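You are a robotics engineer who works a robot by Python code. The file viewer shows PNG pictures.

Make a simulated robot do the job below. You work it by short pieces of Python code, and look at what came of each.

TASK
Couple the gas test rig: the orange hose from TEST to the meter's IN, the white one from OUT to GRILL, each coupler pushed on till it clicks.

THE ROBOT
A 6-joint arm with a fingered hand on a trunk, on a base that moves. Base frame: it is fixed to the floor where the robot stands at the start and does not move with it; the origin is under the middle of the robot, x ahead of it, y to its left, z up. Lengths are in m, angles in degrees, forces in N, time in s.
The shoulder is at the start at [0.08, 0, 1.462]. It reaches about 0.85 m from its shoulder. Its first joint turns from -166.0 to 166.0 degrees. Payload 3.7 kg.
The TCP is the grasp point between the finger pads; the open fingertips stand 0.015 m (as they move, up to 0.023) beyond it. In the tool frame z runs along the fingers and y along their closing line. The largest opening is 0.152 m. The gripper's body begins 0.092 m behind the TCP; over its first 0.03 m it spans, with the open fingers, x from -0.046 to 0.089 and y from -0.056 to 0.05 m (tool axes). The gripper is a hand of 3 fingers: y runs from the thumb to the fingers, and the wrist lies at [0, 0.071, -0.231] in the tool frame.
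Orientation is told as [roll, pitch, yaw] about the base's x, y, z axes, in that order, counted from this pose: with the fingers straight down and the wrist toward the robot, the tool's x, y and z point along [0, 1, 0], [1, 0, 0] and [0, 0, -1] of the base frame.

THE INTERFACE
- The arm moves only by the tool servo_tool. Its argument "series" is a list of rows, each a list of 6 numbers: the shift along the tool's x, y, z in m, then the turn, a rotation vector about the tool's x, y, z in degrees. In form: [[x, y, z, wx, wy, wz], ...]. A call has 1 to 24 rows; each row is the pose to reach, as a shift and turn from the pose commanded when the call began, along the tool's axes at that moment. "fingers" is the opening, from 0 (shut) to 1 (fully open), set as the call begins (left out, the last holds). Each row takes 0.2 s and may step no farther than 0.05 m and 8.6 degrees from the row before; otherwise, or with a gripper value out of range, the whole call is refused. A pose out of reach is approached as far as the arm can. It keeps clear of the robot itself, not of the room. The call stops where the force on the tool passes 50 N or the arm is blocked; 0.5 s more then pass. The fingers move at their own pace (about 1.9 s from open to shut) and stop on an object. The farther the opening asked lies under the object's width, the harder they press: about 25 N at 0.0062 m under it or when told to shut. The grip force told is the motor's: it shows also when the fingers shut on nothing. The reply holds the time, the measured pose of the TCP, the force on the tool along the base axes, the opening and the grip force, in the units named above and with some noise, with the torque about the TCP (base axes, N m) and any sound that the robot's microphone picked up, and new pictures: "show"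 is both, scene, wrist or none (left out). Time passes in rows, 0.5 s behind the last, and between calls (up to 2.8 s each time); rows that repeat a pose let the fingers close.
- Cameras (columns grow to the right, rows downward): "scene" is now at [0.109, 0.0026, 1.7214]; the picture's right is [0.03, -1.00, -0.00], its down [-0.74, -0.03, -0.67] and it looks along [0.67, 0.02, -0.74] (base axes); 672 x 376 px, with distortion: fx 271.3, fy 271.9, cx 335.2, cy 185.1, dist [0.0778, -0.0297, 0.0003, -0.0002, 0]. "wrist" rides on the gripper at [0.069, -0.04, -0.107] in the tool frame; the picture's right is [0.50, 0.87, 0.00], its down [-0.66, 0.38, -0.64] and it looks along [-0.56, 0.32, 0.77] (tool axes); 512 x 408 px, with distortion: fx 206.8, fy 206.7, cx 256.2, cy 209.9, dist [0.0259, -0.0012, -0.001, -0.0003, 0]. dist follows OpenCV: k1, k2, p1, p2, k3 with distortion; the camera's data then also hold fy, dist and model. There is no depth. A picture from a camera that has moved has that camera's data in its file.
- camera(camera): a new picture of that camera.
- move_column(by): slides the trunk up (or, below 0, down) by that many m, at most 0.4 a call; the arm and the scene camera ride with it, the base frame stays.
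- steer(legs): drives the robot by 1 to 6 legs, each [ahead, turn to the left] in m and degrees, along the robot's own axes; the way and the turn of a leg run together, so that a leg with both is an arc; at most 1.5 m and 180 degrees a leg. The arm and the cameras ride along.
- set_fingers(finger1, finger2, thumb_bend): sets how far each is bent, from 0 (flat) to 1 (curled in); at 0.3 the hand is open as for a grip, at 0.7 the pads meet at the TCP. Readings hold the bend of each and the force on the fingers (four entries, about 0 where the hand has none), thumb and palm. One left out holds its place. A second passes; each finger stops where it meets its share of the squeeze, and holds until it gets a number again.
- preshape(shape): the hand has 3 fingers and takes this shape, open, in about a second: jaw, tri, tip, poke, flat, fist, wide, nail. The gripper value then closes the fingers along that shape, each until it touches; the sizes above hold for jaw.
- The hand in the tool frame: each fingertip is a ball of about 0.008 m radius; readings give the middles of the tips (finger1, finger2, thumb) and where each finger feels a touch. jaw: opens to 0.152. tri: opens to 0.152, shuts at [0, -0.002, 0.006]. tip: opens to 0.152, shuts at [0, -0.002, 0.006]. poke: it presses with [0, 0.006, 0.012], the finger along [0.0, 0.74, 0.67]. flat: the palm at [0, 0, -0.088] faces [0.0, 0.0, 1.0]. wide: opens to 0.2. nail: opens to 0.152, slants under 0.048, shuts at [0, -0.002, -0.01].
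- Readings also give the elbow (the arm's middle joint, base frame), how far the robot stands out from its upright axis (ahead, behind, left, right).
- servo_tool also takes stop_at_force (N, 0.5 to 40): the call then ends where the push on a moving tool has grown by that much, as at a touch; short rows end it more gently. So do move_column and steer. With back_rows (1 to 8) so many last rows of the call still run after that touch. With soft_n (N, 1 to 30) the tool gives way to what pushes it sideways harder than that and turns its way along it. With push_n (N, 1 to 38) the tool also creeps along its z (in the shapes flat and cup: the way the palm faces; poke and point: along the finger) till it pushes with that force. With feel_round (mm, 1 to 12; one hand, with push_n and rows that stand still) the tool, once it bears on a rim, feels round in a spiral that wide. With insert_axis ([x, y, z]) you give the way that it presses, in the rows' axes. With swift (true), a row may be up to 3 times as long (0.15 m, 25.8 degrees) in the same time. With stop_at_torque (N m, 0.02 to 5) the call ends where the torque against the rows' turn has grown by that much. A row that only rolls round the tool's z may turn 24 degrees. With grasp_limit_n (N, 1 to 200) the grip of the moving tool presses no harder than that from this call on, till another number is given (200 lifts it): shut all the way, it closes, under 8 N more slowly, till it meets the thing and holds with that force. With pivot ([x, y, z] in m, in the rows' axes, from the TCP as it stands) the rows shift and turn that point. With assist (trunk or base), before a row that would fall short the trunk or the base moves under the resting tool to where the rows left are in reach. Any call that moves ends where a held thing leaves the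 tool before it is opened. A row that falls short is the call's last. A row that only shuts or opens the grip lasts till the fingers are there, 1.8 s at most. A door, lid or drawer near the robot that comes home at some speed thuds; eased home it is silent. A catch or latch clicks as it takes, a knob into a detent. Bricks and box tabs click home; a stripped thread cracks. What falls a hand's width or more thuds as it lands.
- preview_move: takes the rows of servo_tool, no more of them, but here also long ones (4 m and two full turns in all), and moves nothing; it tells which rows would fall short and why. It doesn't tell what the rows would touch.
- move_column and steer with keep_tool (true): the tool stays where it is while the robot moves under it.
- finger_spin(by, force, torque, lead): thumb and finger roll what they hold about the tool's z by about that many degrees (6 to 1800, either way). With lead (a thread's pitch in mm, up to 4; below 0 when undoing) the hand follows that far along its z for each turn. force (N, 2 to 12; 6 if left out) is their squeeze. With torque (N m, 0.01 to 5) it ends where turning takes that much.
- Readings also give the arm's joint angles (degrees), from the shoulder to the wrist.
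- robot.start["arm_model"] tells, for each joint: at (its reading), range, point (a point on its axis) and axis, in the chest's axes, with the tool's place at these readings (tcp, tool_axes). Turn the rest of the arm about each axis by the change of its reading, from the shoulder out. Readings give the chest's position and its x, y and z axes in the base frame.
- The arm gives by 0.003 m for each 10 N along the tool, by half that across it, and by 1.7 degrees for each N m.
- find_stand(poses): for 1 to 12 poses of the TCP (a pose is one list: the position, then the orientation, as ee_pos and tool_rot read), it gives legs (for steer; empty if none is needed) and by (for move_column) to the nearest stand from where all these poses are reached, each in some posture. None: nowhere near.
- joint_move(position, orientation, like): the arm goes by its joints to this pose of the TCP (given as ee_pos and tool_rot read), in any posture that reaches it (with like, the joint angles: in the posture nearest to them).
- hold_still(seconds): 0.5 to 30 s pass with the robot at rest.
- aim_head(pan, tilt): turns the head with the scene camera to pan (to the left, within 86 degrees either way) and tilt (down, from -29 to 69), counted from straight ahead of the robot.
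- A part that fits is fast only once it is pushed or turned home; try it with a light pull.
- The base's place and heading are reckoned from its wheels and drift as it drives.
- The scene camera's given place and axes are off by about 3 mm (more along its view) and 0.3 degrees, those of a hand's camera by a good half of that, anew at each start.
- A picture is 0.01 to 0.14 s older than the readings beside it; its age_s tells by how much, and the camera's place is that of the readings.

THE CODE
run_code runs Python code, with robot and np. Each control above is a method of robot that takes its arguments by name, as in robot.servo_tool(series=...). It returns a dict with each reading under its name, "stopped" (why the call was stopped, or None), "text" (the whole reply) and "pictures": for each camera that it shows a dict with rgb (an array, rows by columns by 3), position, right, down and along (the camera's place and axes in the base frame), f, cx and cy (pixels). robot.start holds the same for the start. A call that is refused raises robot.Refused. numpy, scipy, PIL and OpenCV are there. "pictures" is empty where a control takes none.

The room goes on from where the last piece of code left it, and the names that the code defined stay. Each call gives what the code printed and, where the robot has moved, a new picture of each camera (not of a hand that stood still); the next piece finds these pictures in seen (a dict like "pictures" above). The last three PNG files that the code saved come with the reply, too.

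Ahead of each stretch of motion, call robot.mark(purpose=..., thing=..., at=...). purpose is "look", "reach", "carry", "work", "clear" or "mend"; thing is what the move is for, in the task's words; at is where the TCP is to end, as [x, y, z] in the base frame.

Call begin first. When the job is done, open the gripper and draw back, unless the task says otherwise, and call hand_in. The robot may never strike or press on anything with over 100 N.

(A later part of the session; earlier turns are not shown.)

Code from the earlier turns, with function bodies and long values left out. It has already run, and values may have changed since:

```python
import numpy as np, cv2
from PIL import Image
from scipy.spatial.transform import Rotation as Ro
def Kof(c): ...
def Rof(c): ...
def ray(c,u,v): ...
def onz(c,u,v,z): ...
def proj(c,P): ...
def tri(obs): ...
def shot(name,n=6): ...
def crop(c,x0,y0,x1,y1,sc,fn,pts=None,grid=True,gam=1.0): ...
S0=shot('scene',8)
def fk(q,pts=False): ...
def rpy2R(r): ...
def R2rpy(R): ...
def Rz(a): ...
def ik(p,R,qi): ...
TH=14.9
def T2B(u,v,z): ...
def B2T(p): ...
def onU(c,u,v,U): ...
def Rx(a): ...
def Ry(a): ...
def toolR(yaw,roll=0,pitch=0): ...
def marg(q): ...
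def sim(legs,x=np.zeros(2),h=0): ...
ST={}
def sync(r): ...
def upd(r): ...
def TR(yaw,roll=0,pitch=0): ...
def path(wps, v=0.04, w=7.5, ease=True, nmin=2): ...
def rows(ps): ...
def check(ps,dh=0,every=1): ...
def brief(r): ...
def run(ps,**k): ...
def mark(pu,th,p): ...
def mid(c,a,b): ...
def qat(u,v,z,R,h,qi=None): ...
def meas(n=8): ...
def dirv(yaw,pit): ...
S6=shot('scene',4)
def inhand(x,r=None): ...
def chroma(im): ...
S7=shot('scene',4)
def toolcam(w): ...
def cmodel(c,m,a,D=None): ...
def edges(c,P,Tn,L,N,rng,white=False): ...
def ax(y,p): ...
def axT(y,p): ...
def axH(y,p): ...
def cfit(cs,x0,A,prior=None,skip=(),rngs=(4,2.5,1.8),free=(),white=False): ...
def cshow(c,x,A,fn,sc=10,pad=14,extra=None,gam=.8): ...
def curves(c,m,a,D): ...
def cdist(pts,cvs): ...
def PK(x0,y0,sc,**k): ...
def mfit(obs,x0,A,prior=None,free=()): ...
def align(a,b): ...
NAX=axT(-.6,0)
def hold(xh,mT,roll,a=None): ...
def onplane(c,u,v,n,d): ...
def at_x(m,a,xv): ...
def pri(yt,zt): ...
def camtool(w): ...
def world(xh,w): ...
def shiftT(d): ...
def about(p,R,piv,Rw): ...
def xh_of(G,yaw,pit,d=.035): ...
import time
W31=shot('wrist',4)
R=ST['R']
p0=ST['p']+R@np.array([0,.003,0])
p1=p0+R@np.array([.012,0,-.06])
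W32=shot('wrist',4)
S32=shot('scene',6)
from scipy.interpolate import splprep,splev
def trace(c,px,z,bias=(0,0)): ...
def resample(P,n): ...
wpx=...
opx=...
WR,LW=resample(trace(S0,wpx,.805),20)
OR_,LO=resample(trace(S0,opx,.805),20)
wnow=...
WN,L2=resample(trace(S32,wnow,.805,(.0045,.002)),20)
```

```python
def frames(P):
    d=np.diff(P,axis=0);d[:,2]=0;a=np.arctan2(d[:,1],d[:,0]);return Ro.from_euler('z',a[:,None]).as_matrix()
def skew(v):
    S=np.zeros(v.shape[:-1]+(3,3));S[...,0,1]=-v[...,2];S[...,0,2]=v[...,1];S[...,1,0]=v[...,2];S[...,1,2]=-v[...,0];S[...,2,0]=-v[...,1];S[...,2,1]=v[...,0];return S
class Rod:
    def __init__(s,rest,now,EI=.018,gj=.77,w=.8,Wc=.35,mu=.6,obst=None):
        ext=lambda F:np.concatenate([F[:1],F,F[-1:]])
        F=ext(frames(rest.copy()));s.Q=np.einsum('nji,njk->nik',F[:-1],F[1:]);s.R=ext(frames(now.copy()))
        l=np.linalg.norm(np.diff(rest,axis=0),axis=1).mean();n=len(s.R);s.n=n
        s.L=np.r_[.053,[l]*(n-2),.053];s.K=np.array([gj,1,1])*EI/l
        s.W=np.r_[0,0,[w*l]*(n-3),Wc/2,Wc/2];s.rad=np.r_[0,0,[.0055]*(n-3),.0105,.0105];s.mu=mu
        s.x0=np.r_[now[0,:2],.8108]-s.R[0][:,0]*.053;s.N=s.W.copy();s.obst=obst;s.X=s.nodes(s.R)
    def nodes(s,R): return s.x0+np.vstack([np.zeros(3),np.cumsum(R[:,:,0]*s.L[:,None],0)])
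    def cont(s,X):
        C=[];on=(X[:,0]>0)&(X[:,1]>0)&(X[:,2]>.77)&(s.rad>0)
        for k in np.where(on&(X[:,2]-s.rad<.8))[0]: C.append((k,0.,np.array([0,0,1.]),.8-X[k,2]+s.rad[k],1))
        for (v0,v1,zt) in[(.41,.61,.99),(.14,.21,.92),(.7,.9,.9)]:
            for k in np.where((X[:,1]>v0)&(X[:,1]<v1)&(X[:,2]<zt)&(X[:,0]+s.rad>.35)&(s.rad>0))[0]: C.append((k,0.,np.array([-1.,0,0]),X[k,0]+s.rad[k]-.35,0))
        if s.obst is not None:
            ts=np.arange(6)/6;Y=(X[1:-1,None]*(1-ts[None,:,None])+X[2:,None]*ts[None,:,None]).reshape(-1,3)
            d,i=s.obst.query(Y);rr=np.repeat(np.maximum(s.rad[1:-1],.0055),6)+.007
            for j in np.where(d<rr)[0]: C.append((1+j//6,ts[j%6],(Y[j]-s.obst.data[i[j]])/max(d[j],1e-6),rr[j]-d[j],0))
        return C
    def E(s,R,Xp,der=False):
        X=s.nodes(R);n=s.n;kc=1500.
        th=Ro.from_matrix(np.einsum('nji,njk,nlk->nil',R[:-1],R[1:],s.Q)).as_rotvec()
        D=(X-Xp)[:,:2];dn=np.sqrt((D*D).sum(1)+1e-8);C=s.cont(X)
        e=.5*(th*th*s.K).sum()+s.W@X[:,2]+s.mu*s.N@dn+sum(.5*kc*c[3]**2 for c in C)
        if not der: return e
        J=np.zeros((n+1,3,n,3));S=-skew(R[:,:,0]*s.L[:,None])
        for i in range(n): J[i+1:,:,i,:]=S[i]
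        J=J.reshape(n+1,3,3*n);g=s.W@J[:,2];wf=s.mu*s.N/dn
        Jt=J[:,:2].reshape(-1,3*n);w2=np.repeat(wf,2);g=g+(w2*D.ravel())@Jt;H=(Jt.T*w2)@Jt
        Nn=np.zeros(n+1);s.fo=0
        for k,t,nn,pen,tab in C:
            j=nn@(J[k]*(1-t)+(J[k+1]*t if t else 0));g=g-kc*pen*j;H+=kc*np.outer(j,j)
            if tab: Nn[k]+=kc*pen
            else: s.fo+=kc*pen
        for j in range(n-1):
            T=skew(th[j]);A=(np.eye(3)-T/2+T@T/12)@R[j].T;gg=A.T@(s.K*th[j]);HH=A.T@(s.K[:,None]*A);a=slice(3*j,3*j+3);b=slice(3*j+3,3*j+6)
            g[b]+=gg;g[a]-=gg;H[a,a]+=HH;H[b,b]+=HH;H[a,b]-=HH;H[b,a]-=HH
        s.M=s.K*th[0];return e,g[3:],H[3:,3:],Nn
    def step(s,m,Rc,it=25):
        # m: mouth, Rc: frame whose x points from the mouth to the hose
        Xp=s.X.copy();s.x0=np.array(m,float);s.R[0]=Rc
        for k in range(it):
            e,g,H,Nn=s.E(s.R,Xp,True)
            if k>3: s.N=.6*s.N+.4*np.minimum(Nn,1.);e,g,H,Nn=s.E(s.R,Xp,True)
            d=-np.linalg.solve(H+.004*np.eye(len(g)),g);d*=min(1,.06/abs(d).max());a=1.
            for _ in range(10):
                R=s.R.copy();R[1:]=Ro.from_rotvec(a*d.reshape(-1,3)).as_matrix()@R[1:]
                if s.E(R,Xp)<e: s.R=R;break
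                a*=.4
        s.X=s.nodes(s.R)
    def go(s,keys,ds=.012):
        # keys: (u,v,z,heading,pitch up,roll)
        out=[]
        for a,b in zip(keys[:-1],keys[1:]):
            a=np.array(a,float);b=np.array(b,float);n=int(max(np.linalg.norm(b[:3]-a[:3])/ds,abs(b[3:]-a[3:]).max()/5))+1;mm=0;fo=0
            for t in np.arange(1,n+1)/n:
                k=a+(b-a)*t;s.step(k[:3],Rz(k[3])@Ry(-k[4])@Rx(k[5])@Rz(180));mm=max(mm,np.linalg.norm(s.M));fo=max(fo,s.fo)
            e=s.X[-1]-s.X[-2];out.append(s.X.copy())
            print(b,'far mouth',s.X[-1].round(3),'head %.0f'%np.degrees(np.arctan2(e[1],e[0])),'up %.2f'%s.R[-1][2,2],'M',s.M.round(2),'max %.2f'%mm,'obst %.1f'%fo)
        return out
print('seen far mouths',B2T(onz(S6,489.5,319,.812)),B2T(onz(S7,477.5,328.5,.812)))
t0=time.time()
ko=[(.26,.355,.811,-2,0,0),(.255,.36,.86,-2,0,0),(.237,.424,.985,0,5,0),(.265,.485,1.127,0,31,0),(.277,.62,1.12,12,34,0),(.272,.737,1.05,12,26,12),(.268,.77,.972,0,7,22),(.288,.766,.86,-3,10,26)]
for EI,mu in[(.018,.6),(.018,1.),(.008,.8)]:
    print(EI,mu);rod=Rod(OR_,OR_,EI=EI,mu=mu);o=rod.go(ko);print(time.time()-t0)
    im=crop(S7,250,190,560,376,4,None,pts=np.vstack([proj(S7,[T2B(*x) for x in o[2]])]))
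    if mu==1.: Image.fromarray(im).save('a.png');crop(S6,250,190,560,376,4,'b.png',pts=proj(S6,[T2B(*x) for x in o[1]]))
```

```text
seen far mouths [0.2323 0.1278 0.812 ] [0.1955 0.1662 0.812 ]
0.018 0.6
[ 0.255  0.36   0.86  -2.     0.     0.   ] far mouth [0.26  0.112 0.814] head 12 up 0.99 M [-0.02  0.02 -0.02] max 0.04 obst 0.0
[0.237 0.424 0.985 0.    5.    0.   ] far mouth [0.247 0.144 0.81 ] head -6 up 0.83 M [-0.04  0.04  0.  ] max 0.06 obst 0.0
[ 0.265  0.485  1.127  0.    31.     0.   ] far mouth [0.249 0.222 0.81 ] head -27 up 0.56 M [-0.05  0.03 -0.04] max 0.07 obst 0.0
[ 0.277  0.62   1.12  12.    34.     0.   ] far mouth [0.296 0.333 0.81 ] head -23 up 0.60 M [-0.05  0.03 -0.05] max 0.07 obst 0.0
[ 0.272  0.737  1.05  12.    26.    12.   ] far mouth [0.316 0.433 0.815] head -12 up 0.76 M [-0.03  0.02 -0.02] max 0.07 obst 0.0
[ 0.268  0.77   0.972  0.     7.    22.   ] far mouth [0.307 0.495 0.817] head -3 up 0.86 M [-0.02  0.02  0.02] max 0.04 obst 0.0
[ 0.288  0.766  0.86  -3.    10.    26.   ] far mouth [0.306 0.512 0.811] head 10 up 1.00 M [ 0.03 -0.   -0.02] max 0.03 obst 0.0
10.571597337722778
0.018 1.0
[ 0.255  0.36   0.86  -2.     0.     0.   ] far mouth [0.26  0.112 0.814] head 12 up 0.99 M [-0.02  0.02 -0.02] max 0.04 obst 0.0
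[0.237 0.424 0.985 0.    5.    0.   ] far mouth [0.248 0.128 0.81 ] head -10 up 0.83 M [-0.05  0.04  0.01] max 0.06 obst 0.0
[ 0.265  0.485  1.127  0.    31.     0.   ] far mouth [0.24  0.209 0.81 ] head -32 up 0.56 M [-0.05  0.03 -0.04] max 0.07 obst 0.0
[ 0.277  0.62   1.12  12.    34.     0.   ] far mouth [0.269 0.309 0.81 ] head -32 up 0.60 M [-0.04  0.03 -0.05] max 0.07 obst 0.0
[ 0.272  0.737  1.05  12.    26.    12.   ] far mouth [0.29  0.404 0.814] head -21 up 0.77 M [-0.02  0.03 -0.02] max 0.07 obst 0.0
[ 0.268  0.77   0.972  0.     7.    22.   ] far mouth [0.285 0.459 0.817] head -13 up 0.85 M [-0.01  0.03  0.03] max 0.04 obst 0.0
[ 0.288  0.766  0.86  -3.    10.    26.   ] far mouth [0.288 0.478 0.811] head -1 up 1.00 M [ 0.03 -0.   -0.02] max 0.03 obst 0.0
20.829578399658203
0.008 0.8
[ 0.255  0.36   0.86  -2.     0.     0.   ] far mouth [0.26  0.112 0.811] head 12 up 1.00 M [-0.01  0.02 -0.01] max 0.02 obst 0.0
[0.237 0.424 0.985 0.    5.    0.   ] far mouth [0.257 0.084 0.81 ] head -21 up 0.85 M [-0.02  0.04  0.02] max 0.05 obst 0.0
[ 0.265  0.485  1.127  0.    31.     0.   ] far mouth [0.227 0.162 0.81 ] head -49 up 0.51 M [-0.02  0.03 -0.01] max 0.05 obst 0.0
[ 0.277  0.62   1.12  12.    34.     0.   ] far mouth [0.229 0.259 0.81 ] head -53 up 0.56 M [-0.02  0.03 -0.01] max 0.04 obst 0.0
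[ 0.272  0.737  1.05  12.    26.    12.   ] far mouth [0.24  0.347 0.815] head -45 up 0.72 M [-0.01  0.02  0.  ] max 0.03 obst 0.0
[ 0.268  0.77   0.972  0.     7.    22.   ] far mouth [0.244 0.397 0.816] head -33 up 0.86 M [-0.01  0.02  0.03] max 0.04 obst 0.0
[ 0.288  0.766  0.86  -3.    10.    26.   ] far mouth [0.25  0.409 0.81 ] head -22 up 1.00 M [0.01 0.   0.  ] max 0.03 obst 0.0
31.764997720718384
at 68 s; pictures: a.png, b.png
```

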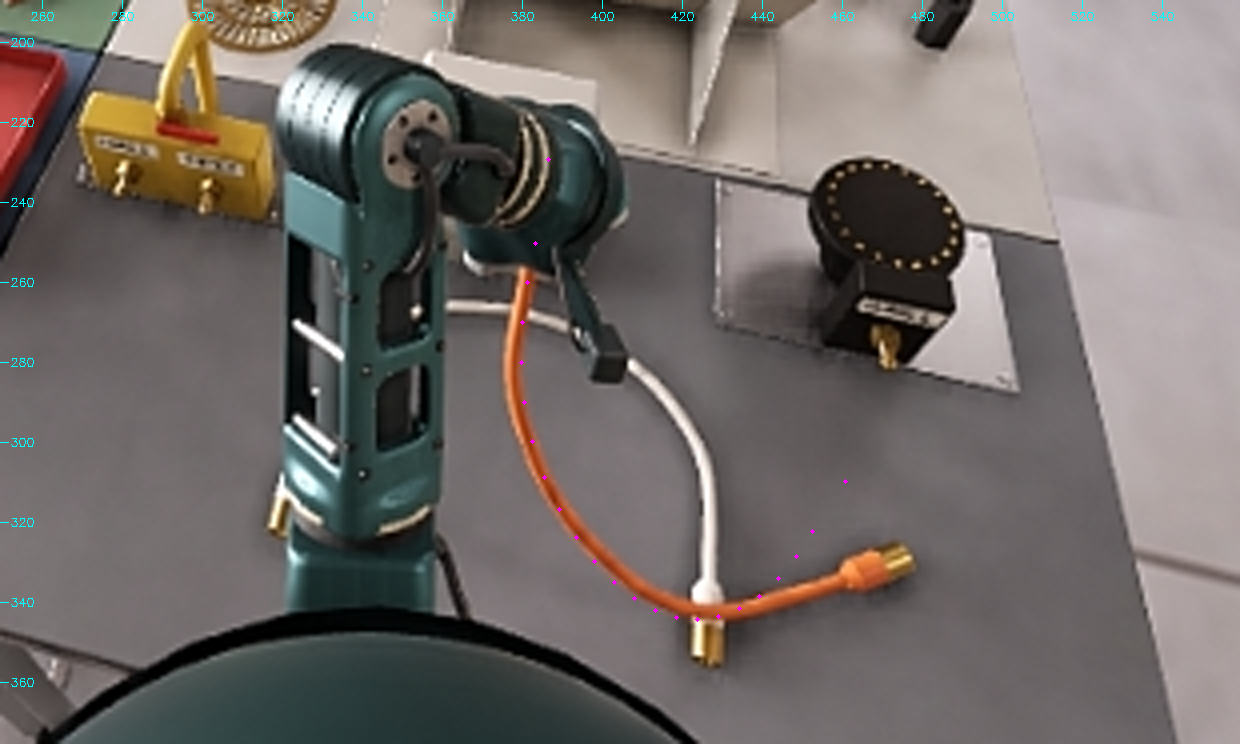

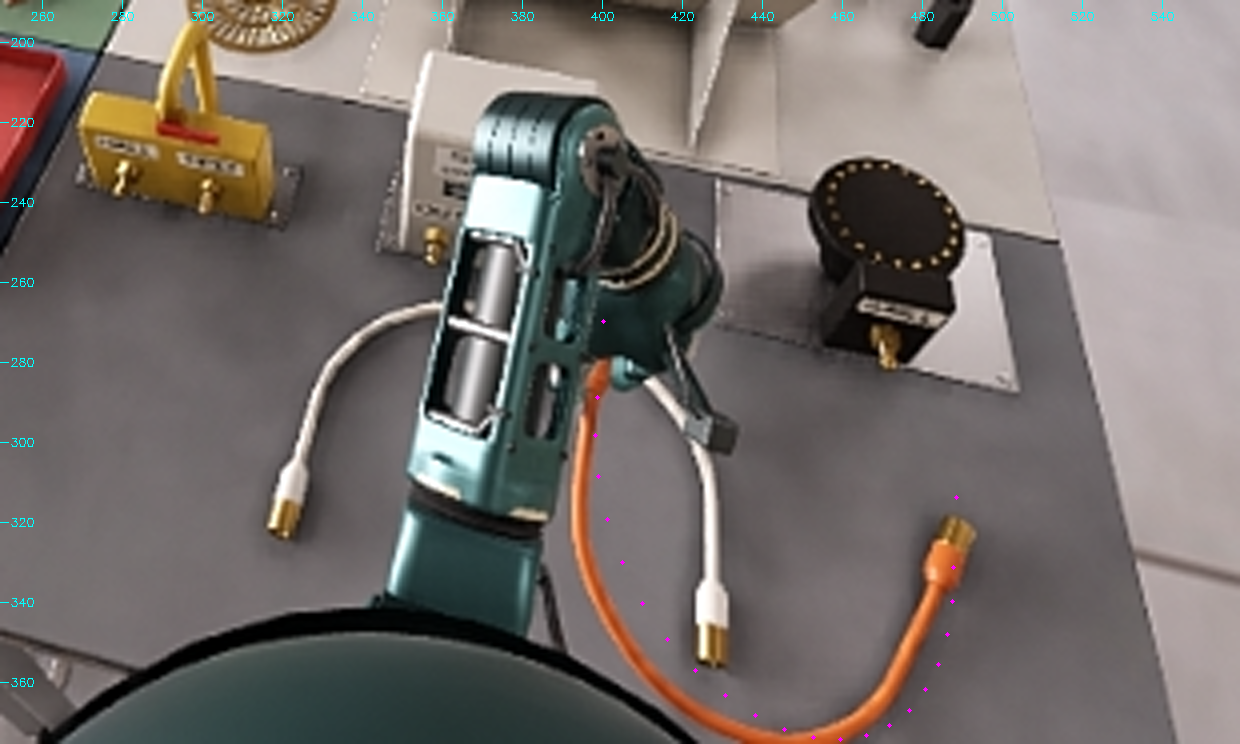

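```python
import io,contextlib,os
from scipy.spatial import cKDTree
print(os.cpu_count())
def mk(rest,now,fr=1.,**k):
    r=Rod(rest,now,**k);r.Q=Ro.from_rotvec(Ro.from_matrix(r.Q).as_rotvec()*fr).as_matrix();return r
p6=np.array([(580,480),(585,560),(615,640),(670,705),(790,742),(870,705),(905,650),(935,590),(958,520)])/4+[249.5,189.5]
p7=np.array([(525,280),(512,370),(535,465),(590,550),(660,600),(720,612),(780,597),(845,578),(912,557)])/4+[249.5,189.5]
def err(c,X,pp):
    uv=proj(c,[T2B(*x) for x in X]);return np.r_[abs(cdist(pp[:-1],[uv])),np.linalg.norm(uv[-1]-pp[-1]),np.linalg.norm(uv[-2]-pp[-2])]
res=[];t0=time.time()
for EI,gj,Wc,mu,fr in[(.018,.77,.35,1,.6),(.018,.77,.35,1,.3),(.018,.77,.6,1,1),(.018,.77,.6,1,.6),(.012,.77,.35,1,1),(.012,.77,.35,1,.6),(.018,.3,.35,1,1),(.018,.3,.35,.7,.7),(.012,.77,.35,.7,.5),(.012,.77,.35,1,0),(.012,1.5,.5,1,.8)]:
    with contextlib.redirect_stdout(io.StringIO()):
        o=mk(OR_,OR_,fr,EI=EI,gj=gj,Wc=Wc,mu=mu).go(ko[:4],ds=.015)
    print(EI,gj,Wc,mu,fr,err(S6,o[1],p6).round(0),err(S7,o[2],p7).round(0),'%.0f'%(time.time()-t0))
```

```text
2
0.018 0.77 0.35 1 0.6 [ 6. 10. 14. 14.  9.  0.  8. 11. 15. 17.] [ 1.  5.  5.  6.  5.  3.  2.  3.  7. 10.] 3
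0.018 0.77 0.35 1 0.3 [ 7. 12. 16. 18. 12.  2.  9. 19. 33. 28.] [ 2.  7.  9. 10.  9.  5.  3. 10. 24. 24.] 7
0.018 0.77 0.6 1 1 [ 5. 10. 13. 15.  8.  2.  9.  9. 10. 13.] [ 1.  3.  3.  3.  2.  3.  3.  8. 17. 10.] 11
0.018 0.77 0.6 1 0.6 [ 6. 11. 14. 15.  9.  0.  8. 10. 14. 16.] [ 1.  6.  8. 11. 12. 10.  6.  4. 13. 15.] 15
0.012 0.77 0.35 1 1 [ 5. 10. 13. 14.  8.  3. 11. 11. 10. 13.] [ 1.  3.  3.  2.  1.  2.  2.  7. 15.  9.] 18
0.012 0.77 0.35 1 0.6 [ 6. 11. 14. 15. 10.  1.  8. 13. 17. 18.] [ 1.  5.  7.  9. 10.  9.  4.  2. 11. 13.] 22
0.018 0.3 0.35 1 1 [ 5.  9. 11. 11.  3.  5.  9.  5.  6.  8.] [ 1.  3.  2.  0.  1.  3.  8. 17. 29. 18.] 26
0.018 0.3 0.35 0.7 0.7 [ 5. 10. 12. 12.  6.  3. 10. 11. 13. 14.] [1. 4. 3. 2. 1. 1. 2. 0. 5. 5.] 31
0.012 0.77 0.35 0.7 0.5 [ 6. 11. 14. 15. 10.  1.  7. 13. 19. 19.] [ 1.  6.  7.  9.  9.  7.  2.  1. 12. 13.] 35
0.012 0.77 0.35 1 0 [ 7. 12. 16. 18. 15.  6.  5. 14. 33. 28.] [ 2. 10. 15. 20. 21. 18. 11.  4. 27. 28.] 40
0.012 1.5 0.5 1 0.8 [ 6. 11. 14. 16. 10.  0. 10. 12. 14. 17.] [ 1.  5.  7.  9. 10.  9.  5.  3. 10. 12.] 44
at 68 s; pictures: none, as the robot has not moved
```

```python
OC=np.array([(.343,.764,.852),(.289,.764,.852),(.23,.755,.85),(.175,.72,.848),(.14,.655,.846),(.129,.588,.845),(.145,.535,.845),(.18,.4986,.846),(.222,.4765,.85),(.286,.472,.852),(.34,.472,.852)])
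OCd,_=resample(OC,300);OB=cKDTree(OCd)
PS=dict(A=dict(fr=.7,EI=.018,gj=.3,mu=.7),B=dict(fr=1,EI=.012,gj=.77,mu=1.),C=dict(fr=1,EI=.018,gj=.77,mu=.7),D=dict(fr=.5,EI=.012,gj=.77,mu=.7))
def draw(outs,keys):
    im=np.full((420,620,3),255,np.uint8);f=lambda p:(int(560-p[1]*600),int(290-p[0]*600))
    cv2.rectangle(im,f((0,0)),f((.45,.92)),(200,200,200),1);cv2.rectangle(im,f((.35,.44)),f((.45,.59)),(0,0,0),1);cv2.rectangle(im,f((.35,.14)),f((.45,.21)),(0,0,0),1)
    cv2.polylines(im,[np.array([f(p) for p in OCd])],False,(255,140,0),3)
    for i,X in enumerate(outs):
        c=tuple(int(v) for v in cv2.applyColorMap(np.uint8([[255*i/max(1,len(outs)-1)]]),cv2.COLORMAP_JET)[0,0][::-1])
        cv2.polylines(im,[np.array([f(p) for p in X])],False,c,2 if i==len(outs)-1 else 1);cv2.circle(im,f(X[-1]),4,c,-1);cv2.putText(im,str(i),f(X[0]),0,.4,c,1)
    return im
def trial(keys,names='ABCD',fn='a.png',ds=.012):
    ims=[];rods={}
    for n in names:
        print(n);rods[n]=mk(WR,WN,obst=OB,**PS[n]);ims.append(draw(rods[n].go(keys,ds),keys))
    while len(ims)%2: ims.append(ims[-1]*0+255)
    Image.fromarray(np.vstack([np.hstack(ims[i:i+2]) for i in range(0,len(ims),2)])).save(fn);return rods
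np.set_printoptions(precision=3)
k0=(.072,.4735,.811,157,0,0)
K1=[k0,(.065,.45,.85,170,0,0),(.09,.25,.90,235,5,0),(.2,.12,.95,310,10,0),(.26,.12,1.05,360,25,0),(.26,.15,1.2,365,45,0),(.26,.35,1.15,365,40,0),(.27,.52,1.0,360,15,0),(.29,.553,.86,360,0,0)]
rods=trial(K1,'AB')
```

```text
A
[  0.065   0.45    0.85  170.      0.      0.   ] far mouth [0.122 0.713 0.812] head 180 up 1.00 M [-0.01  0.02 -0.03] max 0.04 obst 0.0
[  0.09   0.25   0.9  235.     5.     0.  ] far mouth [0.13  0.784 0.813] head 144 up 0.98 M [-0.01  0.04 -0.08] max 0.09 obst 0.1
[  0.2    0.12   0.95 310.    10.     0.  ] far mouth [0.022 0.703 0.815] head 123 up 0.87 M [ 0.    0.05 -0.15] max 0.16 obst 0.1
[  0.26   0.12   1.05 360.    25.     0.  ] far mouth [0.04  0.51  0.816] head 69 up -0.83 M [-0.07 -0.   -0.07] max 0.18 obst 0.0
[  0.26   0.15   1.2  365.    45.     0.  ] far mouth [0.06  0.444 0.81 ] head 86 up -0.47 M [-0.06 -0.01 -0.06] max 0.10 obst 0.0
[  0.26   0.35   1.15 365.    40.     0.  ] far mouth [0.063 0.443 0.817] head 84 up -0.19 M [-0.02 -0.08  0.02] max 0.08 obst 0.0
[  0.27   0.52   1.   360.    15.     0.  ] far mouth [0.086 0.436 0.81 ] head 39 up 0.42 M [ 0.   -0.07 -0.06] max 0.10 obst 0.0
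[  0.29    0.553   0.86  360.      0.      0.   ] far mouth [0.058 0.201 0.817] head -42 up 0.97 M [-0.01 -0.   -0.06] max 0.15 obst 0.4
B
[  0.065   0.45    0.85  170.      0.      0.   ] far mouth [0.114 0.628 0.811] head -154 up 1.00 M [-0.01  0.02 -0.05] max 0.05 obst 0.0
[  0.09   0.25   0.9  235.     5.     0.  ] far mouth [0.105 0.648 0.813] head -171 up 0.99 M [-0.01  0.03 -0.11] max 0.11 obst 0.0
[  0.2    0.12   0.95 310.    10.     0.  ] far mouth [0.121 0.712 0.815] head 120 up 0.95 M [ 0.    0.04 -0.14] max 0.15 obst 0.0
[  0.26   0.12   1.05 360.    25.     0.  ] far mouth [0.038 0.596 0.81 ] head 129 up 0.96 M [ 0.01  0.07 -0.17] max 0.18 obst 0.0
[  0.26   0.15   1.2  365.    45.     0.  ] far mouth [-0.004  0.493  0.787] head 158 up 0.88 M [-0.    0.06 -0.14] max 0.18 obst 0.0
[  0.26   0.35   1.15 365.    40.     0.  ] far mouth [-0.021  0.474  0.826] head 161 up 0.79 M [ 0.01  0.14 -0.03] max 0.15 obst 0.0
[  0.27   0.52   1.   360.    15.     0.  ] far mouth [0.235 0.383 0.816] head 35 up 0.85 M [-0.02 -0.   -0.05] max 0.20 obst 0.0
[  0.29    0.553   0.86  360.      0.      0.   ] far mouth [0.235 0.383 0.812] head 37 up 0.99 M [-0.01  0.   -0.06] max 0.06 obst 0.2
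at 68 s; pictures: a.png
```

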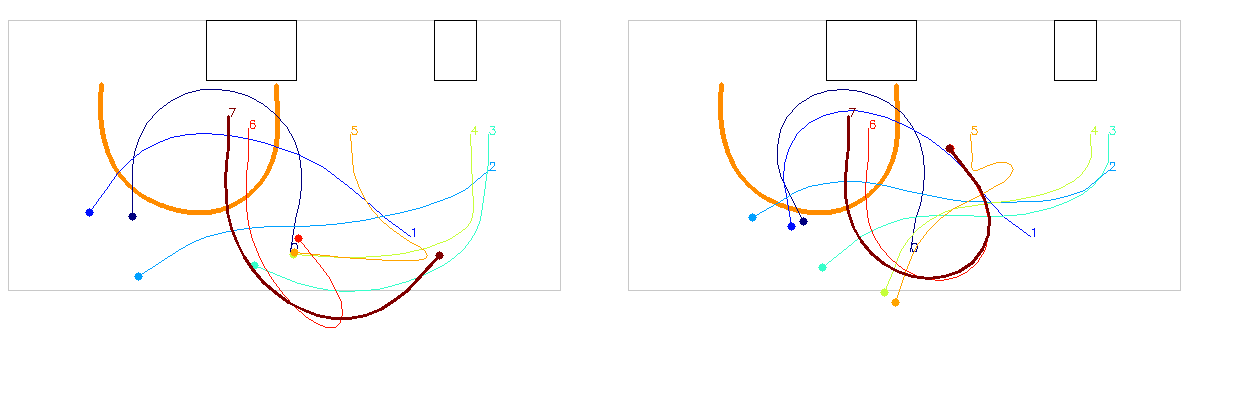

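```python
def k2tool(k,xh):
    Rc=Rz(TH)@Rz(k[3])@Ry(-k[4])@Rx(k[5])@Rz(180)@Rx(180)
    R=Rc@align(axH(*xh[3:5]),np.array([-1.,0,0]));return T2B(*k[:3])-R@xh[:3],R
xw=np.r_[-.033,-.008,.016,0,-14]
def kcheck(keys,h,xh=xw,q=None,show=True):
    q=np.array(q if q is not None else [5,20,0,70,40,-100,130.]);bad=0
    for a,b in zip(keys[:1]+keys[:-1],keys):
        a=np.array(a,float);b=np.array(b,float);em=0;m6=0
        for t in np.linspace(.2,1,5):
            p,R=k2tool(a+(b-a)*t,xh);q,e=qat(*B2T(p),R,h,q);em=max(em,e);m6=min(m6,q[5])
        if show: print(b,q.round(0),'min q6 %.0f'%m6,'ERR %.3f'%em if em>1e-3 else '')
        bad=max(bad,em)
    return bad
for h in(1.449,1.475):
    kcheck([k0,(.072,.4735,.87,157,0,0)],h)
K2=[k0,(.065,.45,.85,168,0,0),(.07,.30,.87,205,5,10),(.08,.15,.98,255,20,15),(.13,.12,1.2,300,50,15),(.2,.17,1.3,360,60,0),(.24,.35,1.2,375,45,0),(.27,.52,1.02,365,15,0),(.29,.553,.86,360,0,0)]
kcheck(K2,1.475)
rods=trial(K2,'ABC')
```

```text
[  0.072   0.473   0.811 157.      0.      0.   ] [ 38.   8.   0.  74.  39. -97.  90.] min q6 -97 
[  0.072   0.473   0.87  157.      0.      0.   ] [  38.    6.    0.   89.   41. -107.   99.] min q6 -107 
[  0.072   0.473   0.811 157.      0.      0.   ] [ 38.   9.   0.  66.  39. -92.  86.] min q6 -92 
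[  0.072   0.473   0.87  157.      0.      0.   ] [  38.    6.    0.   83.   40. -103.   95.] min q6 -103 
[  0.072   0.473   0.811 157.      0.      0.   ] [ 38.   9.   0.  66.  39. -92.  86.] min q6 -92 
[  0.065   0.45    0.85  168.      0.      0.   ] [  39.   10.    0.   74.   36. -106.   82.] min q6 -106 
[  0.07   0.3    0.87 205.     5.    10.  ] [  41.   22.    0.   59.    5. -115.   44.] min q6 -115 ERR 0.005
[  0.08   0.15   0.98 255.    20.    15.  ] [  45.   13.    0.   90.  -41. -115.  -22.] min q6 -115 ERR 0.030
[  0.13   0.12   1.2  300.    50.    15.  ] [ 54.   2.   0. 131. -41. -80. -67.] min q6 -112 
[  0.2    0.17   1.3  360.    60.     0.  ] [  76.   13.    0.  130.   25.  -68. -116.] min q6 -74 
[  0.24   0.35   1.2  375.    45.     0.  ] [  53.   -2.    0.  139.   12.  -71. -120.] min q6 -71 
[  0.27   0.52   1.02 365.    15.     0.  ] [ -2.   2.   0. 115. -44. -93. -83.] min q6 -93 
[  0.29    0.553   0.86  360.      0.      0.   ] [ -6.  17.   0.  66. -42. -85. -63.] min q6 -92 
A
[  0.065   0.45    0.85  168.      0.      0.   ] far mouth [0.123 0.711 0.812] head 179 up 1.00 M [-0.01  0.02 -0.03] max 0.03 obst 0.0
[  0.07   0.3    0.87 205.     5.    10.  ] far mouth [0.129 0.749 0.812] head 157 up 1.00 M [-0.    0.02 -0.04] max 0.04 obst 0.0
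[  0.08   0.15   0.98 255.    20.    15.  ] far mouth [0.129 0.739 0.816] head 115 up 0.86 M [ 0.01  0.04 -0.08] max 0.09 obst 0.0
[  0.13   0.12   1.2  300.    50.    15.  ] far mouth [-0.043  0.476  0.716] head 170 up 0.53 M [ 0.    0.01 -0.11] max 0.11 obst 0.0
[  0.2    0.17   1.3  360.    60.     0.  ] far mouth [0.007 0.19  0.81 ] head 94 up -0.26 M [-0.02 -0.06 -0.  ] max 0.18 obst 0.0
[  0.24   0.35   1.2  375.    45.     0.  ] far mouth [0.007 0.19  0.81 ] head 31 up 0.15 M [ 0.01 -0.08 -0.07] max 0.10 obst 0.0
[  0.27   0.52   1.02 365.    15.     0.  ] far mouth [0.006 0.14  0.81 ] head -79 up 0.50 M [-0.02  0.05 -0.04] max 0.15 obst 0.0
[  0.29    0.553   0.86  360.      0.      0.   ] far mouth [0.009 0.139 0.808] head -65 up 0.87 M [-0.01  0.   -0.  ] max 0.07 obst 7.6
B
[  0.065   0.45    0.85  168.      0.      0.   ] far mouth [0.113 0.629 0.811] head -155 up 1.00 M [-0.01  0.02 -0.04] max 0.05 obst 0.0
[  0.07   0.3    0.87 205.     5.    10.  ] far mouth [0.109 0.642 0.811] head -168 up 1.00 M [-0.    0.02 -0.06] max 0.06 obst 0.0
[  0.08   0.15   0.98 255.    20.    15.  ] far mouth [0.118 0.686 0.814] head 142 up 0.97 M [ 0.01  0.04 -0.09] max 0.10 obst 0.0
[  0.13   0.12   1.2  300.    50.    15.  ] far mouth [0.027 0.558 0.81 ] head 124 up 0.68 M [ 0.02  0.05 -0.1 ] max 0.11 obst 0.0
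[  0.2    0.17   1.3  360.    60.     0.  ] far mouth [0.077 0.399 0.768] head 27 up -0.53 M [-0.04 -0.01 -0.1 ] max 0.13 obst 0.0
[  0.24   0.35   1.2  375.    45.     0.  ] far mouth [0.091 0.55  0.818] head 72 up -0.51 M [-0.07 -0.03 -0.06] max 0.12 obst 0.0
[  0.27   0.52   1.02 365.    15.     0.  ] far mouth [0.116 0.538 0.819] head 58 up -0.06 M [-0.02 -0.07 -0.04] max 0.09 obst 0.0
[  0.29    0.553   0.86  360.      0.      0.   ] far mouth [0.113 0.539 0.817] head 61 up 0.65 M [ 0.   -0.04 -0.09] max 0.10 obst 0.0
C
[  0.065   0.45    0.85  168.      0.      0.   ] far mouth [0.109 0.644 0.812] head -156 up 1.00 M [-0.02  0.02 -0.05] max 0.06 obst 0.0
[  0.07   0.3    0.87 205.     5.    10.  ] far mouth [0.097 0.683 0.812] head -178 up 1.00 M [-0.    0.02 -0.07] max 0.08 obst 0.0
[  0.08   0.15   0.98 255.    20.    15.  ] far mouth [0.081 0.705 0.815] head 139 up 0.94 M [ 0.01  0.04 -0.12] max 0.13 obst 0.0
[  0.13   0.12   1.2  300.    50.    15.  ] far mouth [-0.01   0.02   0.686] head -90 up 0.18 M [-0.03  0.02 -0.07] max 0.14 obst 0.0
[  0.2    0.17   1.3  360.    60.     0.  ] far mouth [ 0.084 -0.047  0.773] head -74 up 0.27 M [-0.02  0.02 -0.09] max 0.13 obst 0.0
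[  0.24   0.35   1.2  375.    45.     0.  ] far mouth [0.224 0.002 0.81 ] head -45 up 0.48 M [-0.03  0.03 -0.06] max 0.10 obst 0.0
[  0.27   0.52   1.02 365.    15.     0.  ] far mouth [0.25  0.135 0.814] head -22 up 0.84 M [-0.04  0.04 -0.  ] max 0.07 obst 0.0
[  0.29    0.553   0.86  360.      0.      0.   ] far mouth [0.25  0.143 0.812] head -19 up 0.99 M [-0.01 -0.    0.02] max 0.05 obst 0.4
at 68 s; pictures: a.png
```

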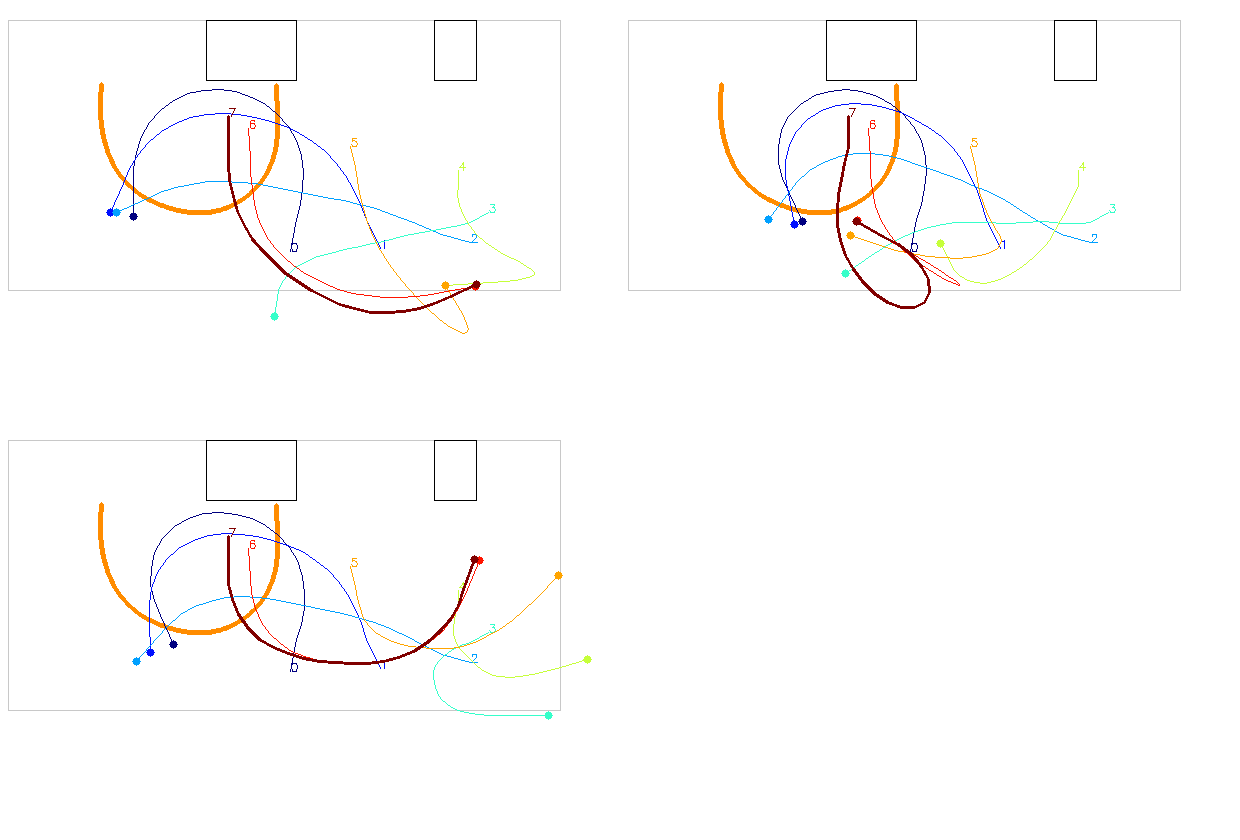

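```python
K3=[k0,(.08,.45,.86,165,0,0),(.15,.27,.89,205,8,15),(.2,.12,1.0,245,25,25),(.24,.10,1.2,265,50,25),(.26,.13,1.36,285,65,15),(.27,.25,1.38,355,65,0),(.27,.42,1.22,365,45,0),(.27,.53,1.03,362,18,0),(.29,.553,.86,360,0,0)]
kcheck(K3,1.475)
rods=trial(K3,'ABC')
```

```text
[  0.072   0.473   0.811 157.      0.      0.   ] [ 38.   9.   0.  66.  39. -92.  86.] min q6 -92 
[  0.08   0.45   0.86 165.     0.     0.  ] [  39.   12.    0.   74.   37. -105.   86.] min q6 -105 
[  0.15   0.27   0.89 205.     8.    15.  ] [ 37.  43.   0.  24.   2. -99.  48.] min q6 -109 
[  0.2    0.12   1.   245.    25.    25.  ] [  38.   33.    0.   59.  -37. -106.    3.] min q6 -109 
[  0.24   0.1    1.2  265.    50.    25.  ] [  34.   29.    0.   90.  -65. -103.  -28.] min q6 -109 
[  0.26   0.13   1.36 285.    65.    15.  ] [ 30.  31.   0. 109. -76. -94. -52.] min q6 -102 
[  0.27   0.25   1.38 355.    65.     0.  ] [ 51.  18.   0. 142.  -6. -78. -95.] min q6 -89 
[  0.27   0.42   1.22 365.    45.     0.  ] [ 22.  -2.   0. 144. -27. -80. -94.] min q6 -80 
[  0.27   0.53   1.03 362.    18.     0.  ] [ -6.   1.   0. 115. -47. -95. -77.] min q6 -95 
[  0.29    0.553   0.86  360.      0.      0.   ] [ -6.  17.   0.  66. -42. -85. -63.] min q6 -94 
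A
[  0.08   0.45   0.86 165.     0.     0.  ] far mouth [0.118 0.699 0.812] head -178 up 1.00 M [-0.01  0.02 -0.01] max 0.03 obst 0.0
[  0.15   0.27   0.89 205.     8.    15.  ] far mouth [0.121 0.721 0.813] head 162 up 0.99 M [0.   0.02 0.  ] max 0.03 obst 0.0
[  0.2    0.12   1.   245.    25.    25.  ] far mouth [0.13  0.672 0.816] head 134 up 0.85 M [ 0.01  0.02 -0.03] max 0.04 obst 0.0
[  0.24   0.1    1.2  265.    50.    25.  ] far mouth [0.096 0.525 0.81 ] head 122 up 0.29 M [ 0.01  0.04 -0.05] max 0.06 obst 0.0
[  0.26   0.13   1.36 285.    65.    15.  ] far mouth [0.03  0.251 0.81 ] head 173 up 0.19 M [-0.    0.03 -0.06] max 0.07 obst 0.0
[  0.27   0.25   1.38 355.    65.     0.  ] far mouth [0.03  0.219 0.81 ] head -164 up 0.16 M [-0.    0.04 -0.08] max 0.10 obst 0.0
[  0.27   0.42   1.22 365.    45.     0.  ] far mouth [0.065 0.192 0.81 ] head -80 up 0.38 M [-0.02  0.01 -0.11] max 0.12 obst 0.0
[  0.27   0.53   1.03 362.    18.     0.  ] far mouth [0.095 0.205 0.816] head -41 up 0.83 M [-0.02  0.02 -0.07] max 0.12 obst 0.0
[  0.29    0.553   0.86  360.      0.      0.   ] far mouth [0.098 0.2   0.814] head -34 up 0.98 M [-0.01  0.   -0.06] max 0.07 obst 0.4
B
[  0.08   0.45   0.86 165.     0.     0.  ] far mouth [0.113 0.629 0.811] head -155 up 1.00 M [-0.01  0.02 -0.03] max 0.04 obst 0.0
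[  0.15   0.27   0.89 205.     8.    15.  ] far mouth [0.108 0.644 0.811] head -171 up 1.00 M [ 0.    0.02 -0.02] max 0.04 obst 0.0
[  0.2    0.12   1.   245.    25.    25.  ] far mouth [0.116 0.656 0.815] head 144 up 0.91 M [ 0.01  0.02 -0.04] max 0.04 obst 0.0
[  0.24   0.1    1.2  265.    50.    25.  ] far mouth [0.089 0.507 0.81 ] head 139 up 0.59 M [ 0.01  0.03 -0.06] max 0.07 obst 0.0
[  0.26   0.13   1.36 285.    65.    15.  ] far mouth [0.044 0.196 0.81 ] head -169 up 0.21 M [-0.01  0.02 -0.06] max 0.07 obst 0.0
[  0.27   0.25   1.38 355.    65.     0.  ] far mouth [0.223 0.081 0.811] head -71 up 0.09 M [-0.02  0.02 -0.06] max 0.07 obst 0.0
[  0.27   0.42   1.22 365.    45.     0.  ] far mouth [0.225 0.082 0.81 ] head -62 up 0.31 M [-0.03  0.03 -0.03] max 0.06 obst 0.0
[  0.27   0.53   1.03 362.    18.     0.  ] far mouth [0.242 0.115 0.816] head -35 up 0.80 M [-0.03  0.04  0.01] max 0.05 obst 0.0
[  0.29    0.553   0.86  360.      0.      0.   ] far mouth [0.248 0.129 0.813] head -24 up 0.99 M [-0.01 -0.    0.02] max 0.05 obst 0.4
C
[  0.08   0.45   0.86 165.     0.     0.  ] far mouth [0.113 0.633 0.813] head -154 up 0.99 M [-0.02  0.02 -0.04] max 0.05 obst 0.0
[  0.15   0.27   0.89 205.     8.    15.  ] far mouth [0.105 0.656 0.813] head -175 up 0.99 M [ 0.    0.02 -0.03] max 0.05 obst 0.0
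[  0.2    0.12   1.   245.    25.    25.  ] far mouth [0.086 0.618 0.816] head 159 up 0.93 M [ 0.02  0.02 -0.07] max 0.08 obst 0.0
[  0.24   0.1    1.2  265.    50.    25.  ] far mouth [-0.023  0.385  0.814] head 172 up 0.54 M [ 0.01  0.03 -0.08] max 0.09 obst 0.0
[  0.26   0.13   1.36 285.    65.    15.  ] far mouth [0.093 0.034 0.828] head -116 up 0.13 M [-0.03  0.02 -0.07] max 0.09 obst 0.0
[  0.27   0.25   1.38 355.    65.     0.  ] far mouth [0.259 0.038 0.852] head -57 up 0.15 M [-0.04  0.02 -0.08] max 0.09 obst 0.0
[  0.27   0.42   1.22 365.    45.     0.  ] far mouth [0.268 0.115 0.81 ] head -44 up 0.37 M [-0.04  0.03 -0.05] max 0.09 obst 0.0
[  0.27   0.53   1.03 362.    18.     0.  ] far mouth [0.275 0.165 0.816] head -19 up 0.82 M [-0.04  0.04  0.  ] max 0.07 obst 0.0
[  0.29    0.553   0.86  360.      0.      0.   ] far mouth [0.277 0.176 0.814] head -9 up 0.98 M [-0.01 -0.    0.01] max 0.05 obst 0.4
at 68 s; pictures: a.png
```

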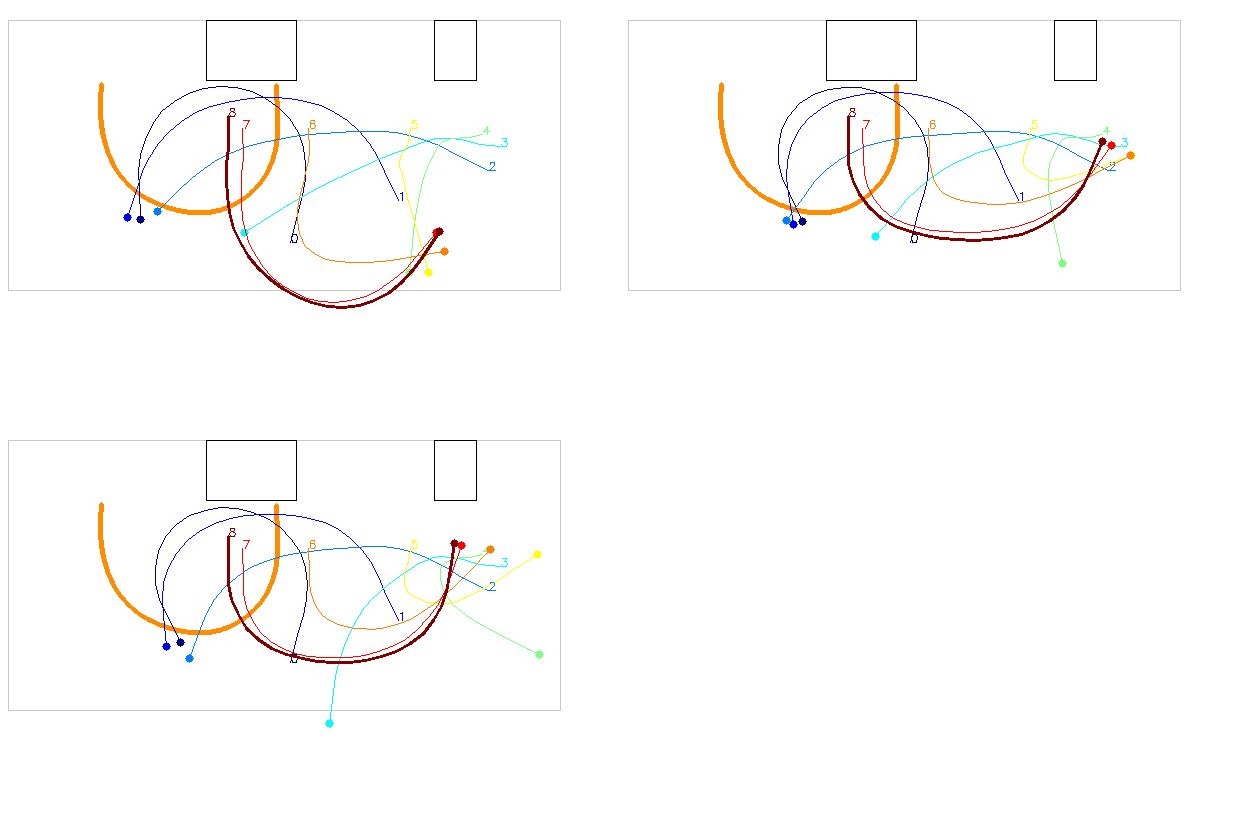

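```python
np.set_printoptions(precision=4)
print([B2T(onz(S32,u,v,.811))-[.0045,.002,0] for u,v in[(369.3,342.5),(378.5,327.5)]])
xw=np.r_[-.031,-.0175,.017,0,-14]
pg,Rg=k2tool((.074,.4755,.811,154,0,0),xw);pg=pg-Rg@np.array([0,0,.05]);print(B2T(pg),R2rpy(Rg))
ST['p'],ST['R']=camtool(W32)
wp=[(T2B(.235,.44,.915),TR(45,-8,-16)),(T2B(.19,.415,.905),TR(-15,-18,-10)),(T2B(.145,.415,.888),TR(-70,-10,-8)),(pg,Rg)]
ps=path(wp,v=.04,w=8.1);print(len(ps));check(ps,every=3)
```

```text
[array([0.0737, 0.4736, 0.811 ]), array([0.1185, 0.4522, 0.811 ])]
[0.1079 0.4395 0.8685] [ -14.     0.  -101.1]
28
0 [0.268 0.473 0.91 ] [  8.  10.   0.  89. -40. -81. -87.] 
3 [0.253 0.456 0.914] [  9.  13.   0.  88. -40. -97. -69.] 
6 [0.237 0.442 0.915] [  12.   15.    0.   86.  -36. -110.  -52.] 
8 [0.226 0.433 0.914] [  14.   15.    0.   86.  -30. -115.  -38.] ERR 0.0039
9 [0.22  0.429 0.913] [  15.   14.    0.   86.  -27. -115.  -31.] ERR 0.0119
10 [0.214 0.425 0.912] [  17.   13.    0.   87.  -23. -115.  -23.] ERR 0.0184
11 [0.207 0.421 0.91 ] [  18.   12.    0.   88.  -19. -115.  -15.] ERR 0.0234
12 [0.201 0.418 0.908] [  19.   11.    0.   88.  -15. -115.   -7.] ERR 0.0268
13 [0.195 0.416 0.906] [  20.   10.    0.   89.  -11. -115.    1.] ERR 0.0286
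14 [0.189 0.415 0.905] [  21.    9.    0.   89.   -6. -115.   10.] ERR 0.0299
15 [0.182 0.414 0.903] [  22.    9.    0.   88.   -2. -115.   19.] ERR 0.0330
16 [0.176 0.413 0.9  ] [  23.   10.    0.   87.    2. -115.   27.] ERR 0.0343
17 [0.169 0.413 0.898] [  24.   10.    0.   86.    6. -115.   36.] ERR 0.0338
18 [0.162 0.413 0.895] [  25.   11.    0.   85.   11. -115.   44.] ERR 0.0316
19 [0.156 0.413 0.892] [  26.   11.    0.   84.   15. -115.   51.] ERR 0.0277
20 [0.149 0.414 0.89 ] [  28.   12.    0.   84.   19. -115.   59.] ERR 0.0222
21 [0.142 0.416 0.887] [  30.   12.    0.   84.   23. -115.   66.] ERR 0.0159
22 [0.136 0.418 0.884] [  32.   12.    0.   84.   27. -115.   72.] ERR 0.0089
24 [0.123 0.426 0.877] [  36.   11.    0.   84.   34. -113.   84.] 
27 [0.108 0.439 0.869] [  41.    7.    0.   85.   41. -105.   98.]
at 68 s; pictures: none, as the robot has not moved
```

```python
wp=[(T2B(.24,.435,.912),TR(48,-12,-16)),(T2B(.205,.405,.90),TR(-5,-28,-8)),(T2B(.175,.40,.893),TR(-40,-27,-6)),(T2B(.145,.41,.883),TR(-72,-16,-8))]
ps=path(wp,v=.04,w=8.2);print(len(ps));check(ps,every=4)
pv=robot.preview_move(series=rows(ps))['text'] if len(ps)<=24 else 'long';print(pv)
if pv.startswith('every row'):
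    mark('reach','white hose coupler',pg)
    r=run(ps)
    W33=shot('wrist',4);S33=shot('scene',4);crop(S33,260,200,450,376,6,'b.png',gam=.8)
```

```text
23
0 [0.268 0.473 0.91 ] [  8.  10.   0.  89. -40. -81. -87.] 
4 [0.25  0.447 0.912] [ 12.  13.   0.  88. -36. -99. -65.] 
8 [0.231 0.426 0.91 ] [  17.   13.    0.   89.  -27. -111.  -41.] 
12 [0.21  0.407 0.902] [  23.    9.    0.   93.  -12. -113.  -13.] 
16 [0.183 0.399 0.895] [  24.    7.    0.   94.   -1. -115.   21.] 
18 [0.169 0.401 0.891] [  24.    7.    0.   93.    5. -115.   38.] ERR 0.0015
19 [0.163 0.403 0.889] [  25.    8.    0.   91.    8. -115.   46.] ERR 0.0040
20 [0.156 0.406 0.887] [  26.    9.    0.   90.   12. -115.   54.] ERR 0.0049
21 [0.149 0.408 0.884] [  27.   10.    0.   88.   16. -115.   61.] ERR 0.0041
22 [0.145 0.41  0.883] [  28.   11.    0.   87.   18. -115.   65.] ERR 0.0031
would fall short: row 20, 21, 22, 23 (row 20: joint 5 at its end (1 is at the shoulder); short by 0.008 m and 8.0 degrees; no clear posture reaches the last pose from here; it does with the base -0.1 m ahead and 0.0 to the left; it does with the tool turned by [8.0, -12.0, 4.0] degrees about the base axes; with assist the robot looks for a place from which the rows are in reach)
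fingertips at the last pose, as now bent (base frame): [[0.732, 0.186, 0.879], [0.675, 0.151, 0.889], [0.673, 0.215, 0.868]]
at 68 s; pictures: scene, wrist
```

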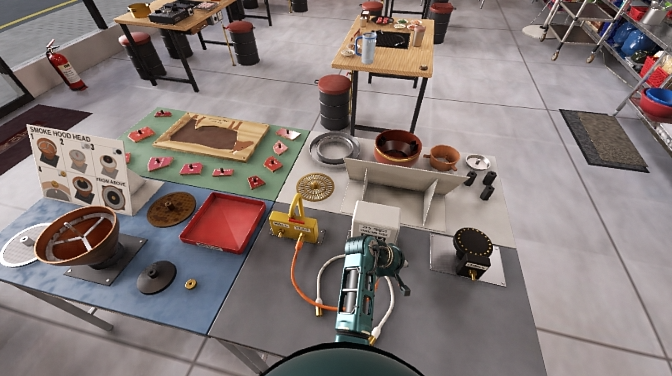

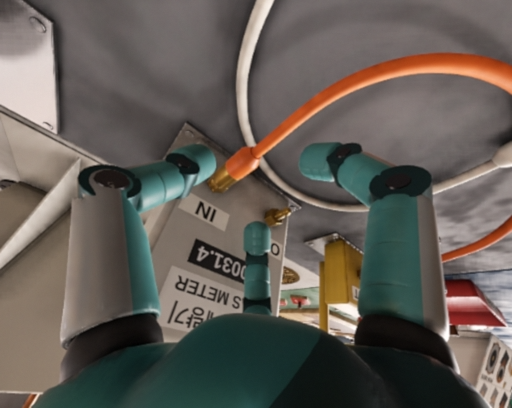

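```python
wp=[(T2B(.24,.435,.912),TR(48,-12,-16)),(T2B(.205,.405,.90),TR(-5,-29,-7)),(T2B(.175,.395,.89),TR(-40,-28,0)),(T2B(.14,.41,.88),TR(-78,-15,0))]
ps=path(wp,v=.04,w=8.2);print(len(ps));check(ps,every=6)
pv=robot.preview_move(series=rows(ps))['text'] if len(ps)<=24 else 'long';print(pv)
if pv.startswith('every row'):
    mark('reach','white hose coupler',pg)
    r=run(ps)
    W33=shot('wrist',4);S33=shot('scene',4);crop(S33,260,200,450,376,6,'b.png',gam=.8)
```

```text
23
0 [0.268 0.473 0.91 ] [  8.  10.   0.  89. -40. -81. -87.] 
6 [0.24  0.436 0.912] [  15.   14.    0.   88.  -32. -107.  -53.] 
12 [0.209 0.407 0.901] [  24.    8.    0.   94.  -10. -112.  -12.] 
18 [0.165 0.398 0.887] [  29.    5.    0.   96.   10. -113.   36.] 
22 [0.14 0.41 0.88] [  32.    6.    0.   94.   23. -112.   64.] 
every row is in reach
fingertips at the last pose, as now bent (base frame): [[0.727, 0.182, 0.881], [0.667, 0.15, 0.881], [0.672, 0.217, 0.866]]
t 73.1 stop None | T [0.1418 0.4104 0.883 ] rot [-0.3, -15.0, -62.8] | F(T) [0.1 0.5 0.1] tq [-0.04, 0.01, 0.0] | w 0.0623 gf 0.0 | q [31.1, 6.1, 0.0, 93.4, 22.6, -112.0, 64.2] h 1.4491
    bend: [0.54, 0.54, 0.54]
    finger forces: [0.0, 0.1, 0.0, 0.0, 0.0, 0.1]
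    fingertips: [[0.0344, 0.0194, 0.0054], [-0.0343, 0.02, 0.0061], [0.0011, -0.0385, 0.0064]]
    joints allow a turn about the tool's z of: [100.0, 0.0]
at 73 s; pictures: scene, wrist, b.png
```

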